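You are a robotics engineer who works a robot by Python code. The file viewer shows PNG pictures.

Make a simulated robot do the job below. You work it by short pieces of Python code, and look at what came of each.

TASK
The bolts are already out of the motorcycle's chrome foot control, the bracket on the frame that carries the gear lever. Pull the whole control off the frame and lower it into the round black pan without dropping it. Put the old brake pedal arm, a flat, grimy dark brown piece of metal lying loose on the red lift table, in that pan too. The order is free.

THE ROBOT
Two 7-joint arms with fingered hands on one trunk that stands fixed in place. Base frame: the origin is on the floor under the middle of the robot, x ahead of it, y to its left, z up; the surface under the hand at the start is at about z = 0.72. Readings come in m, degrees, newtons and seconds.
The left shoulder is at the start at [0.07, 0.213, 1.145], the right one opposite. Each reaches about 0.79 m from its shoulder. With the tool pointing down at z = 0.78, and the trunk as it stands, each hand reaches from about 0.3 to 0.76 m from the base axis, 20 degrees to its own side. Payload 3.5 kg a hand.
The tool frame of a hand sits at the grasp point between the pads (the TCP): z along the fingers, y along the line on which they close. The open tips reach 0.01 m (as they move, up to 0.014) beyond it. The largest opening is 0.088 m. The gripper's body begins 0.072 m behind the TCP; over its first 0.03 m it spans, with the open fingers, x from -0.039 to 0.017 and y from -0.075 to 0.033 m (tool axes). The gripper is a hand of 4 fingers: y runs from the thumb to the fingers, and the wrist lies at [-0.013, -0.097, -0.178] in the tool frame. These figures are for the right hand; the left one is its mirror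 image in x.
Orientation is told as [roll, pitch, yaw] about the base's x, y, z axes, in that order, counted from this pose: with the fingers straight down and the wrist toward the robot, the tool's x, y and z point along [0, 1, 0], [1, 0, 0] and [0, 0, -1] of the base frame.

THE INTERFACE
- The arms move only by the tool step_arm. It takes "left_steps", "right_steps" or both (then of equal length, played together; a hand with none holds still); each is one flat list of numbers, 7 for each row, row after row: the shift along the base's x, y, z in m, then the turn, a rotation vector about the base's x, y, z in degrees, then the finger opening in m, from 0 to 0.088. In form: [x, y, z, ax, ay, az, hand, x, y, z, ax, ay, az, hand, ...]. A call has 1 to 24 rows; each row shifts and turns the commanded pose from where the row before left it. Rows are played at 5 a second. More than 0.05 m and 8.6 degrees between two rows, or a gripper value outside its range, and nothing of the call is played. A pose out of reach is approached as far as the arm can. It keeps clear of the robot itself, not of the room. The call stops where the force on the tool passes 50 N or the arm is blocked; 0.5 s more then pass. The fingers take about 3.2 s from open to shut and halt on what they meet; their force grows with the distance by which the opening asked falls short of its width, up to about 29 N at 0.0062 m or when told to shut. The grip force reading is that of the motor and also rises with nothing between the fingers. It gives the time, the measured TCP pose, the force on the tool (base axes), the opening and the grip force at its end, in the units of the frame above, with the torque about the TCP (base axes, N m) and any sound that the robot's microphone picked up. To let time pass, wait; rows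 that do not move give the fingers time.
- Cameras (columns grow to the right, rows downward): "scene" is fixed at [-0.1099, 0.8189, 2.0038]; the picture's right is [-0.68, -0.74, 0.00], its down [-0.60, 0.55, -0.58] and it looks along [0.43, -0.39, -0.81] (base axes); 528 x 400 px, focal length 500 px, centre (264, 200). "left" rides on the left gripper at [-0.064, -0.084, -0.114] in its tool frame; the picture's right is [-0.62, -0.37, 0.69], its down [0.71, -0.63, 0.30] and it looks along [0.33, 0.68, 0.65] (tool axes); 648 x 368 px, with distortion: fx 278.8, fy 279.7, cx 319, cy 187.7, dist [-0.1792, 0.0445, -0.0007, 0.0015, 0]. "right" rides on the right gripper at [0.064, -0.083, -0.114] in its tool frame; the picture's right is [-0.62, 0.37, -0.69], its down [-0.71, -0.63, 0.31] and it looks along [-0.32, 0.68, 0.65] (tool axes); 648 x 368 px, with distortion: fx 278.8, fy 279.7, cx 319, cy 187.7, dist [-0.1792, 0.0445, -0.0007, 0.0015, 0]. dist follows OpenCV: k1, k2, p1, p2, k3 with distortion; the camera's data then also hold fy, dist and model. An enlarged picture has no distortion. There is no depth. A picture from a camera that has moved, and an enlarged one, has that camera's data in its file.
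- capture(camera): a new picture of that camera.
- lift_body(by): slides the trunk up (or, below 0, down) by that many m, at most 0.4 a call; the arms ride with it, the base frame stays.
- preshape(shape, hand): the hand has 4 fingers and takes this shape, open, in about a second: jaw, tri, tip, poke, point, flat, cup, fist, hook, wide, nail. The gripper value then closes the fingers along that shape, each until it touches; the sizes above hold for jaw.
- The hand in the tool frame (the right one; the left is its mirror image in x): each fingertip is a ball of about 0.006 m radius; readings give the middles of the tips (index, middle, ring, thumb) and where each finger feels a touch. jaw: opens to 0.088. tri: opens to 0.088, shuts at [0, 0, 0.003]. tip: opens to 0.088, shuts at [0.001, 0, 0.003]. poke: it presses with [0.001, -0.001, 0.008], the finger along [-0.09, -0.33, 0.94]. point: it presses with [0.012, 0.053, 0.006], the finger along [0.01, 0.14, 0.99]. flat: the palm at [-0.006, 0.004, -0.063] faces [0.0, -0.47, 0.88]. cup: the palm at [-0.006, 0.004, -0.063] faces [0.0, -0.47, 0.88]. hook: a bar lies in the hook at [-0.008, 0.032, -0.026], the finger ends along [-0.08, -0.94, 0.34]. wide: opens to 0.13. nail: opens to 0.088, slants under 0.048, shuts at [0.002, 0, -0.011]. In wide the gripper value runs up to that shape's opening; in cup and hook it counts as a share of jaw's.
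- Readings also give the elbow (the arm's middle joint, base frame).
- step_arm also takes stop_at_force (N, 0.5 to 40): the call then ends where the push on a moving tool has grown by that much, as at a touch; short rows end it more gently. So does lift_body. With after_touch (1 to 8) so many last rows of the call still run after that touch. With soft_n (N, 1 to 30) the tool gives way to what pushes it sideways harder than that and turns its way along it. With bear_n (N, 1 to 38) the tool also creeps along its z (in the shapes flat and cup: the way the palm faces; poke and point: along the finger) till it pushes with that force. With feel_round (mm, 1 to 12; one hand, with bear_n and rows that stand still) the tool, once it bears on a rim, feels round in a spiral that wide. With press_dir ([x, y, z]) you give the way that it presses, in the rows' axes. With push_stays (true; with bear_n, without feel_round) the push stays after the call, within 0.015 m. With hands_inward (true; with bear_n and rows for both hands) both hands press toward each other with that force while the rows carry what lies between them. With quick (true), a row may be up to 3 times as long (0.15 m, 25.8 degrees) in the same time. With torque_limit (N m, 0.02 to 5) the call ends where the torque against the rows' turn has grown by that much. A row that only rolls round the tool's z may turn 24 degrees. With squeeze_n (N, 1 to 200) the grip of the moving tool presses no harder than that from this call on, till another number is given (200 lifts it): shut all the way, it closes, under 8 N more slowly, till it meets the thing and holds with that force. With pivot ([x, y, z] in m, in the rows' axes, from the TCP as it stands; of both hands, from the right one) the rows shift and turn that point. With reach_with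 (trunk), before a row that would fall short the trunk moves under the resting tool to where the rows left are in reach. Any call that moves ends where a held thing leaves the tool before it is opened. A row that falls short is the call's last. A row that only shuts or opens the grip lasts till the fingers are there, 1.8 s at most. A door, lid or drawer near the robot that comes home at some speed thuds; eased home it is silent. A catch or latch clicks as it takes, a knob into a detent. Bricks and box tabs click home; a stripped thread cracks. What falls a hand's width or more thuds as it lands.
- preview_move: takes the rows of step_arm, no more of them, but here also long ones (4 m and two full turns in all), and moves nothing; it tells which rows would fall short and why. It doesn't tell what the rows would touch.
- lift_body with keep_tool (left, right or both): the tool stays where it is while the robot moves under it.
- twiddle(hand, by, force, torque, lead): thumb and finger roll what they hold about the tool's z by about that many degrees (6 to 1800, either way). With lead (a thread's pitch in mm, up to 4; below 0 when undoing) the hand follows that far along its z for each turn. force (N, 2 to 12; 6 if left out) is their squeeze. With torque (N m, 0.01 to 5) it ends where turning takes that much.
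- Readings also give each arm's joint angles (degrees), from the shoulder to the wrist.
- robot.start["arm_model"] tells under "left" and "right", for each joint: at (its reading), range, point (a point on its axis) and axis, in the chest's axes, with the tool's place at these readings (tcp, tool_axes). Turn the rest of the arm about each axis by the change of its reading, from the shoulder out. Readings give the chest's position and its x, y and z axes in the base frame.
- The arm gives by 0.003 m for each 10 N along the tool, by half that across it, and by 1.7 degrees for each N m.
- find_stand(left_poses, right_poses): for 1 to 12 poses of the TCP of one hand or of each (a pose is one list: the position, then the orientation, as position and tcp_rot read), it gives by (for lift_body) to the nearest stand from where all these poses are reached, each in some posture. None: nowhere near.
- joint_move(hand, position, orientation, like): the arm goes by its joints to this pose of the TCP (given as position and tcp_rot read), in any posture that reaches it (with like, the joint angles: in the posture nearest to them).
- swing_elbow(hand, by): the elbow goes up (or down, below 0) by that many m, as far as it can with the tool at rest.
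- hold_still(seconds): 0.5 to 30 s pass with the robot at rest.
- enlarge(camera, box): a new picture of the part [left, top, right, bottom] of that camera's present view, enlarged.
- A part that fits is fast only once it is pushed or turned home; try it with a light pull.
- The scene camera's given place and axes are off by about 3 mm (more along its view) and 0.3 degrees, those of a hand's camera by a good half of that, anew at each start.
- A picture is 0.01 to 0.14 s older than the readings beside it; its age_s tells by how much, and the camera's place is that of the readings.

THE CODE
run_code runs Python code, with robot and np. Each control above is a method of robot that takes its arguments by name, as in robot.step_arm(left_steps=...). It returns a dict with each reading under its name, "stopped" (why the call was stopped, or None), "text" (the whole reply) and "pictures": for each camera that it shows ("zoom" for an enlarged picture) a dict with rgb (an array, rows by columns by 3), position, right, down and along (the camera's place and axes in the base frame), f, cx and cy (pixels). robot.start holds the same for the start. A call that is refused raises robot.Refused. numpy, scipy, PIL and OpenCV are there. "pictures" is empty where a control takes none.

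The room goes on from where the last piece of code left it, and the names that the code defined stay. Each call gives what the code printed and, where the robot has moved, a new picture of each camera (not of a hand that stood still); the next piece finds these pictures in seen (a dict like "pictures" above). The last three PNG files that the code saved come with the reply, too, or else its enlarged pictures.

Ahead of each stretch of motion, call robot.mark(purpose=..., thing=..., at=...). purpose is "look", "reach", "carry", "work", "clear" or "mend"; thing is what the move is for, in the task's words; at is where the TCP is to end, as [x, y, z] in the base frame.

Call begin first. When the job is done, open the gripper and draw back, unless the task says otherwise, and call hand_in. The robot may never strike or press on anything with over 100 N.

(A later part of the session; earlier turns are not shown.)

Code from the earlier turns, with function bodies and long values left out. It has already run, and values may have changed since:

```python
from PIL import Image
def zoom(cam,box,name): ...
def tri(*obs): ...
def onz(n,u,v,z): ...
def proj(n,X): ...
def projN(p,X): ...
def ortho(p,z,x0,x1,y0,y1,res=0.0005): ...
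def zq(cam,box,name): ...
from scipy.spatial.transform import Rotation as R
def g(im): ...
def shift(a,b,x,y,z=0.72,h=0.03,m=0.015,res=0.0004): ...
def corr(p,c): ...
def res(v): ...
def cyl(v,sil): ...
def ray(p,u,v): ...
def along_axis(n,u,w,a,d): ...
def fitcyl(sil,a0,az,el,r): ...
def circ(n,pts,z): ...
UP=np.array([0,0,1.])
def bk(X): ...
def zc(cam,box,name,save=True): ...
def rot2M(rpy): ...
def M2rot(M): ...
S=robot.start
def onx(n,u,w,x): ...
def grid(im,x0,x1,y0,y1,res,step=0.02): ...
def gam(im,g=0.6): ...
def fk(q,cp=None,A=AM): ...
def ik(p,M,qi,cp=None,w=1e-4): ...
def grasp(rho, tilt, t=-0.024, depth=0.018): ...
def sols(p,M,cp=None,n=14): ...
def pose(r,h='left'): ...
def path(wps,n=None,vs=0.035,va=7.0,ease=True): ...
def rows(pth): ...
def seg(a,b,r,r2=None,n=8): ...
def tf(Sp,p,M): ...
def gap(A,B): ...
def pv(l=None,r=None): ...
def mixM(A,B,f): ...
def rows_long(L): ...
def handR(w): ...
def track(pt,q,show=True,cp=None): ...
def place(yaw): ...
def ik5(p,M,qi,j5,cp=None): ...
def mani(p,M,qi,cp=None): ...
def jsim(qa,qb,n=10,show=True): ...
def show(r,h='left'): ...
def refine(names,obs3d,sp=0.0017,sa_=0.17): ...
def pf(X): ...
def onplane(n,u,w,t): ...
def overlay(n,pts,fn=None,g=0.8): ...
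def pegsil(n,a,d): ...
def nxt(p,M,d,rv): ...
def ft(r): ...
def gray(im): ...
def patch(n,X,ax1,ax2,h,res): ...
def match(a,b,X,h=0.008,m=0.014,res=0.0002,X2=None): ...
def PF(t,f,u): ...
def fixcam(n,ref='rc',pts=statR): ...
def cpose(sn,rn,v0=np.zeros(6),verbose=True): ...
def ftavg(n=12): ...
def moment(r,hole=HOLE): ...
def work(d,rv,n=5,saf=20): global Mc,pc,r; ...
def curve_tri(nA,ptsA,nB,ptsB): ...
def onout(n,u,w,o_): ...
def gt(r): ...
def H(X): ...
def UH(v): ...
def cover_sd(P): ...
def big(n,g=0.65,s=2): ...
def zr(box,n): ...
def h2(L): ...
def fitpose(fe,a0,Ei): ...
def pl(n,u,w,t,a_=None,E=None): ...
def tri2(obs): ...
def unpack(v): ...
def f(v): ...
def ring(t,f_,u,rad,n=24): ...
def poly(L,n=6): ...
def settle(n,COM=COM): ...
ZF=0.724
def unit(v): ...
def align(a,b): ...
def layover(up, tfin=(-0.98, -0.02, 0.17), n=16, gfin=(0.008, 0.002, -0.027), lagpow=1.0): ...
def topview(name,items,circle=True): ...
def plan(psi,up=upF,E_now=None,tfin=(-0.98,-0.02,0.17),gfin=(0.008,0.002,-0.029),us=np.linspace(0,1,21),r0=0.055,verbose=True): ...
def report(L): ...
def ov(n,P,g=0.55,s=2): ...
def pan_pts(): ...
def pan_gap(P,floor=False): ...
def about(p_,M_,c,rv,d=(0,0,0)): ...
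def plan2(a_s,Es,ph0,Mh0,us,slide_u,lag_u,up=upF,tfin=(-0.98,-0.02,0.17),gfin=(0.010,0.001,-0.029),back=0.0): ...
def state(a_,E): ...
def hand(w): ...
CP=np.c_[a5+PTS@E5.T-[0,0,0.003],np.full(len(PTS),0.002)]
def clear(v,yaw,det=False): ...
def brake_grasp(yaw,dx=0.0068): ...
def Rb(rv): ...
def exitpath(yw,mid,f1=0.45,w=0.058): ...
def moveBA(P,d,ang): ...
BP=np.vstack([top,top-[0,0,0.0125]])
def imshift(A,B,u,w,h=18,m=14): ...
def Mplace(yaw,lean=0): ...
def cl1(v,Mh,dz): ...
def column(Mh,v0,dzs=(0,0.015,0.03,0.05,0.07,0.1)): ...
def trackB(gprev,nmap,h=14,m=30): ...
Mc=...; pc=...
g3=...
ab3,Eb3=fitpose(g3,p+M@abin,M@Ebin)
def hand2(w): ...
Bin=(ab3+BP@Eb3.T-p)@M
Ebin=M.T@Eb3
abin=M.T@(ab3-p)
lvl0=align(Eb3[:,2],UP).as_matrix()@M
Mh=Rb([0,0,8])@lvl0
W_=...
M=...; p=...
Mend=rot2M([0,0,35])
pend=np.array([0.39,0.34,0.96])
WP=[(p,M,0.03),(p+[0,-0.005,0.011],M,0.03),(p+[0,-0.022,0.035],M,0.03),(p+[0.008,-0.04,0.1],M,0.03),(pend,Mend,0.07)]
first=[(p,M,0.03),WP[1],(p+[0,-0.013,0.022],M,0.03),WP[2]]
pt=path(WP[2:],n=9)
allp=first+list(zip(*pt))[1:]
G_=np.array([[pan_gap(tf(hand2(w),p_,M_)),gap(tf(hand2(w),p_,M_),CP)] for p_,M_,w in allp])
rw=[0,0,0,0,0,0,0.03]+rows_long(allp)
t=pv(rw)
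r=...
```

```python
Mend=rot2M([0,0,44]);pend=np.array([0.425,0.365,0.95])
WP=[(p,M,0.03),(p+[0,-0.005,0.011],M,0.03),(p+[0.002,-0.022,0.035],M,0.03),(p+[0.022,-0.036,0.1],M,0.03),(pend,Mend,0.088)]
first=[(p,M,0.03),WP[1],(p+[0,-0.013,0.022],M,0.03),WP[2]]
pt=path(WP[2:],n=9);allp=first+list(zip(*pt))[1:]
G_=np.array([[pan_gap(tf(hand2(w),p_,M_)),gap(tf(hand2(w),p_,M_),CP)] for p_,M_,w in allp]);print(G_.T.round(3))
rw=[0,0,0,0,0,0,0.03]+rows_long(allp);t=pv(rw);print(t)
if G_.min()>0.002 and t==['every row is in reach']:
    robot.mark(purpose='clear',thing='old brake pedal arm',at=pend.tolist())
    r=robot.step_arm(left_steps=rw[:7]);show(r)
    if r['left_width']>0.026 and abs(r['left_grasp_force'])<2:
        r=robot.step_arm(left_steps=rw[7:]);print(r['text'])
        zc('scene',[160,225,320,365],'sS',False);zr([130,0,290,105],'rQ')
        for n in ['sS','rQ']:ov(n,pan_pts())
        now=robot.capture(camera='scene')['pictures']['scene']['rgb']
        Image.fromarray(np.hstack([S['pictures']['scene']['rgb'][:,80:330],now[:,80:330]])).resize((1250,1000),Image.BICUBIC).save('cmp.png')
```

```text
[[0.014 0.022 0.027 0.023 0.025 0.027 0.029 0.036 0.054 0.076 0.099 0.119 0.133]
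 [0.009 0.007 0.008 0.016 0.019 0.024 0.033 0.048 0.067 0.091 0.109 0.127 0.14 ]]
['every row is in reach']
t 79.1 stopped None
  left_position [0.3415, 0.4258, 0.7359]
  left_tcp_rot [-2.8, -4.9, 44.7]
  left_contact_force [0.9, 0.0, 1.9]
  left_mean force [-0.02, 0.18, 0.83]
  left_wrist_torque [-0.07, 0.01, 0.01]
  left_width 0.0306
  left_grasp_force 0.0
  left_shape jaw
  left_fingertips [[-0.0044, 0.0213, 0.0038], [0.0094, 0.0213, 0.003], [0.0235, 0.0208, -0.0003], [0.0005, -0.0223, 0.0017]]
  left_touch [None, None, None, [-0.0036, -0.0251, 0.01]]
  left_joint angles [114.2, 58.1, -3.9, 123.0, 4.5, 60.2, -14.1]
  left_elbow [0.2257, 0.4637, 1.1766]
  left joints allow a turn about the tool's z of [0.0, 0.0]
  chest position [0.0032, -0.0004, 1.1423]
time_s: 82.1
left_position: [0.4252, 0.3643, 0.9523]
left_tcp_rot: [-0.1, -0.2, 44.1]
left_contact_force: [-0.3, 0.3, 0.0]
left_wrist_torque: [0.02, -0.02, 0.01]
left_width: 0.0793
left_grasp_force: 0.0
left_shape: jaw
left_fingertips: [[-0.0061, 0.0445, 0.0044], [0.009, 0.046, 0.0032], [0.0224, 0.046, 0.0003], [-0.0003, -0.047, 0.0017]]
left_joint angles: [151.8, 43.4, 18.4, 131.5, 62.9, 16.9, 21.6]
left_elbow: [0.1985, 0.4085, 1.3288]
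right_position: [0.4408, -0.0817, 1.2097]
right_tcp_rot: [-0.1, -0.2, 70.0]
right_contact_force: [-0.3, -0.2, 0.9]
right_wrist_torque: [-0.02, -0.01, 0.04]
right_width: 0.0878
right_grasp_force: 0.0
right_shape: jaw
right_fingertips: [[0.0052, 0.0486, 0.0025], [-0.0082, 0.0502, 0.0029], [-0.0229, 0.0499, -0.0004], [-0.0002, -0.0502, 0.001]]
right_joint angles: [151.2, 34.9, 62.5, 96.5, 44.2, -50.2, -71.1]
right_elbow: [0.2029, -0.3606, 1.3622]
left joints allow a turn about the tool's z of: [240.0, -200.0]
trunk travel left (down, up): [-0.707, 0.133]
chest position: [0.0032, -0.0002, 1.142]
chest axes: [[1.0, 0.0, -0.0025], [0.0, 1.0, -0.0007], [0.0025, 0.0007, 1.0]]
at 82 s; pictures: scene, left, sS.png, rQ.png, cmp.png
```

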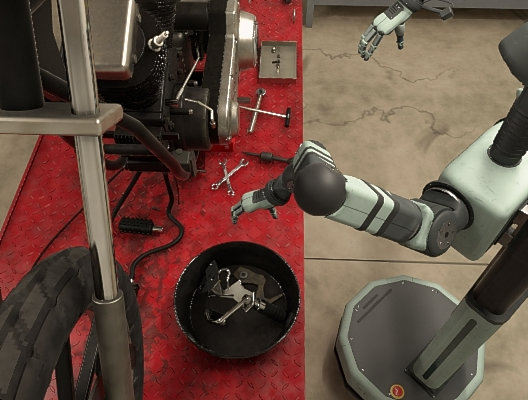

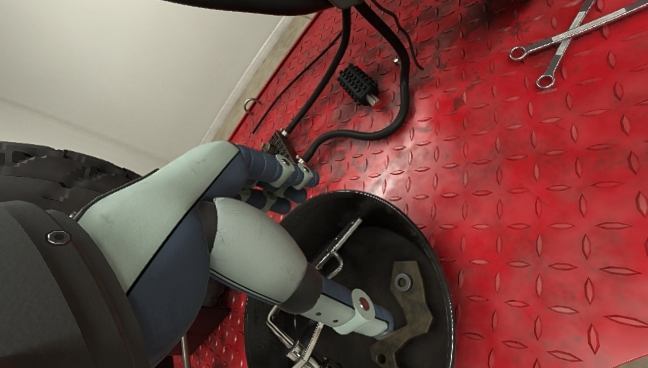

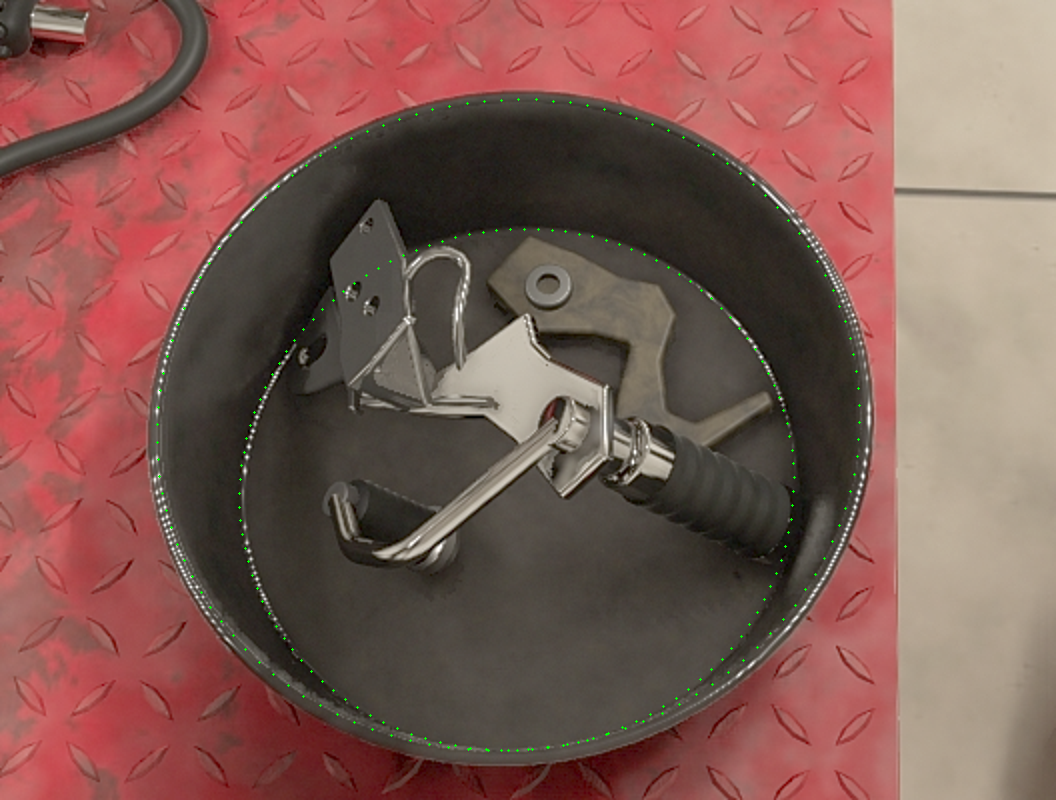

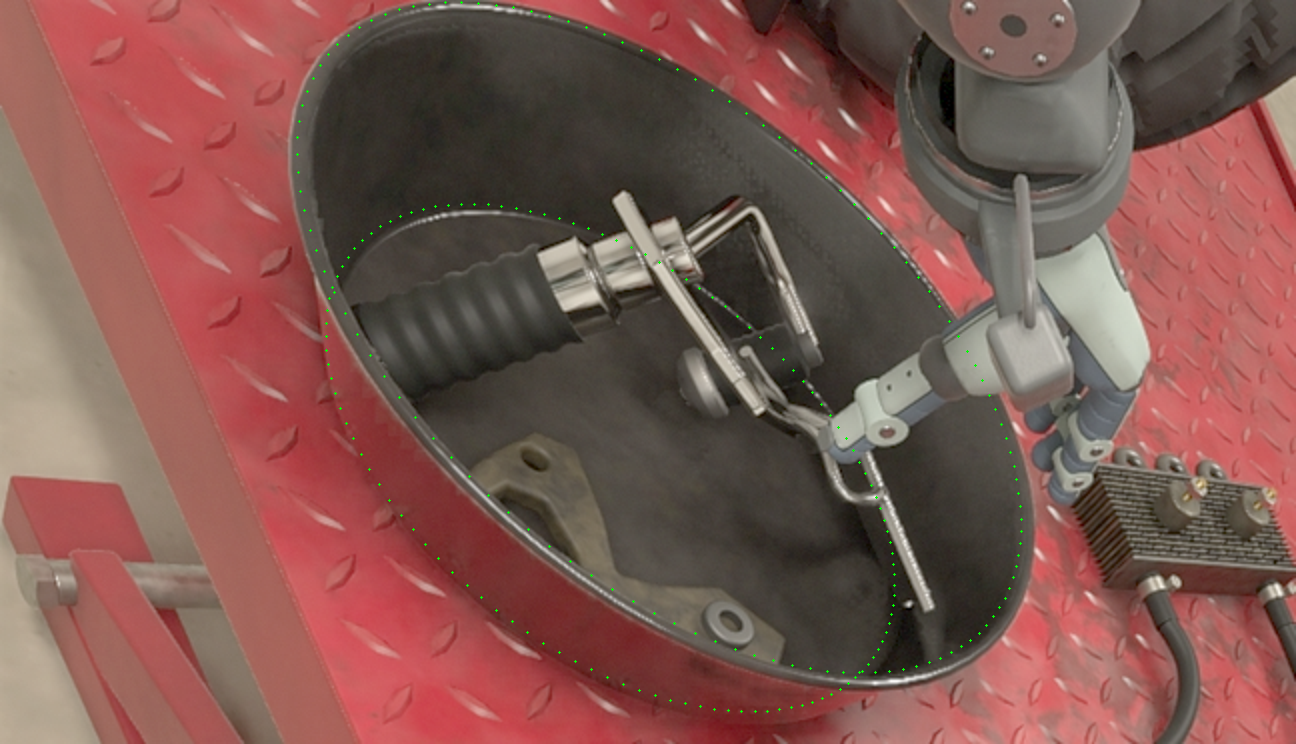

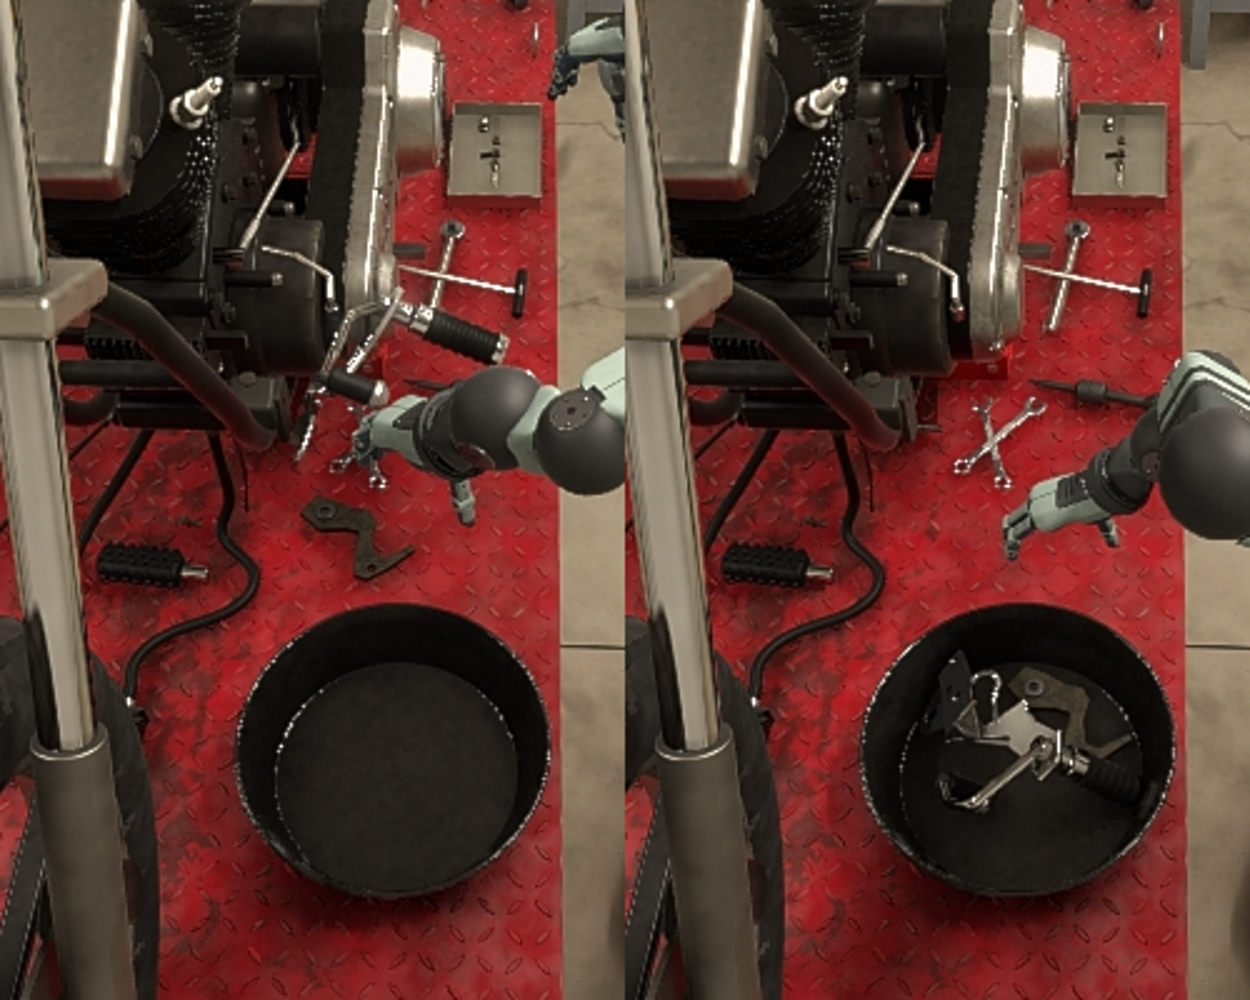

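Request:
hand_in()

```text
Handed in.
```

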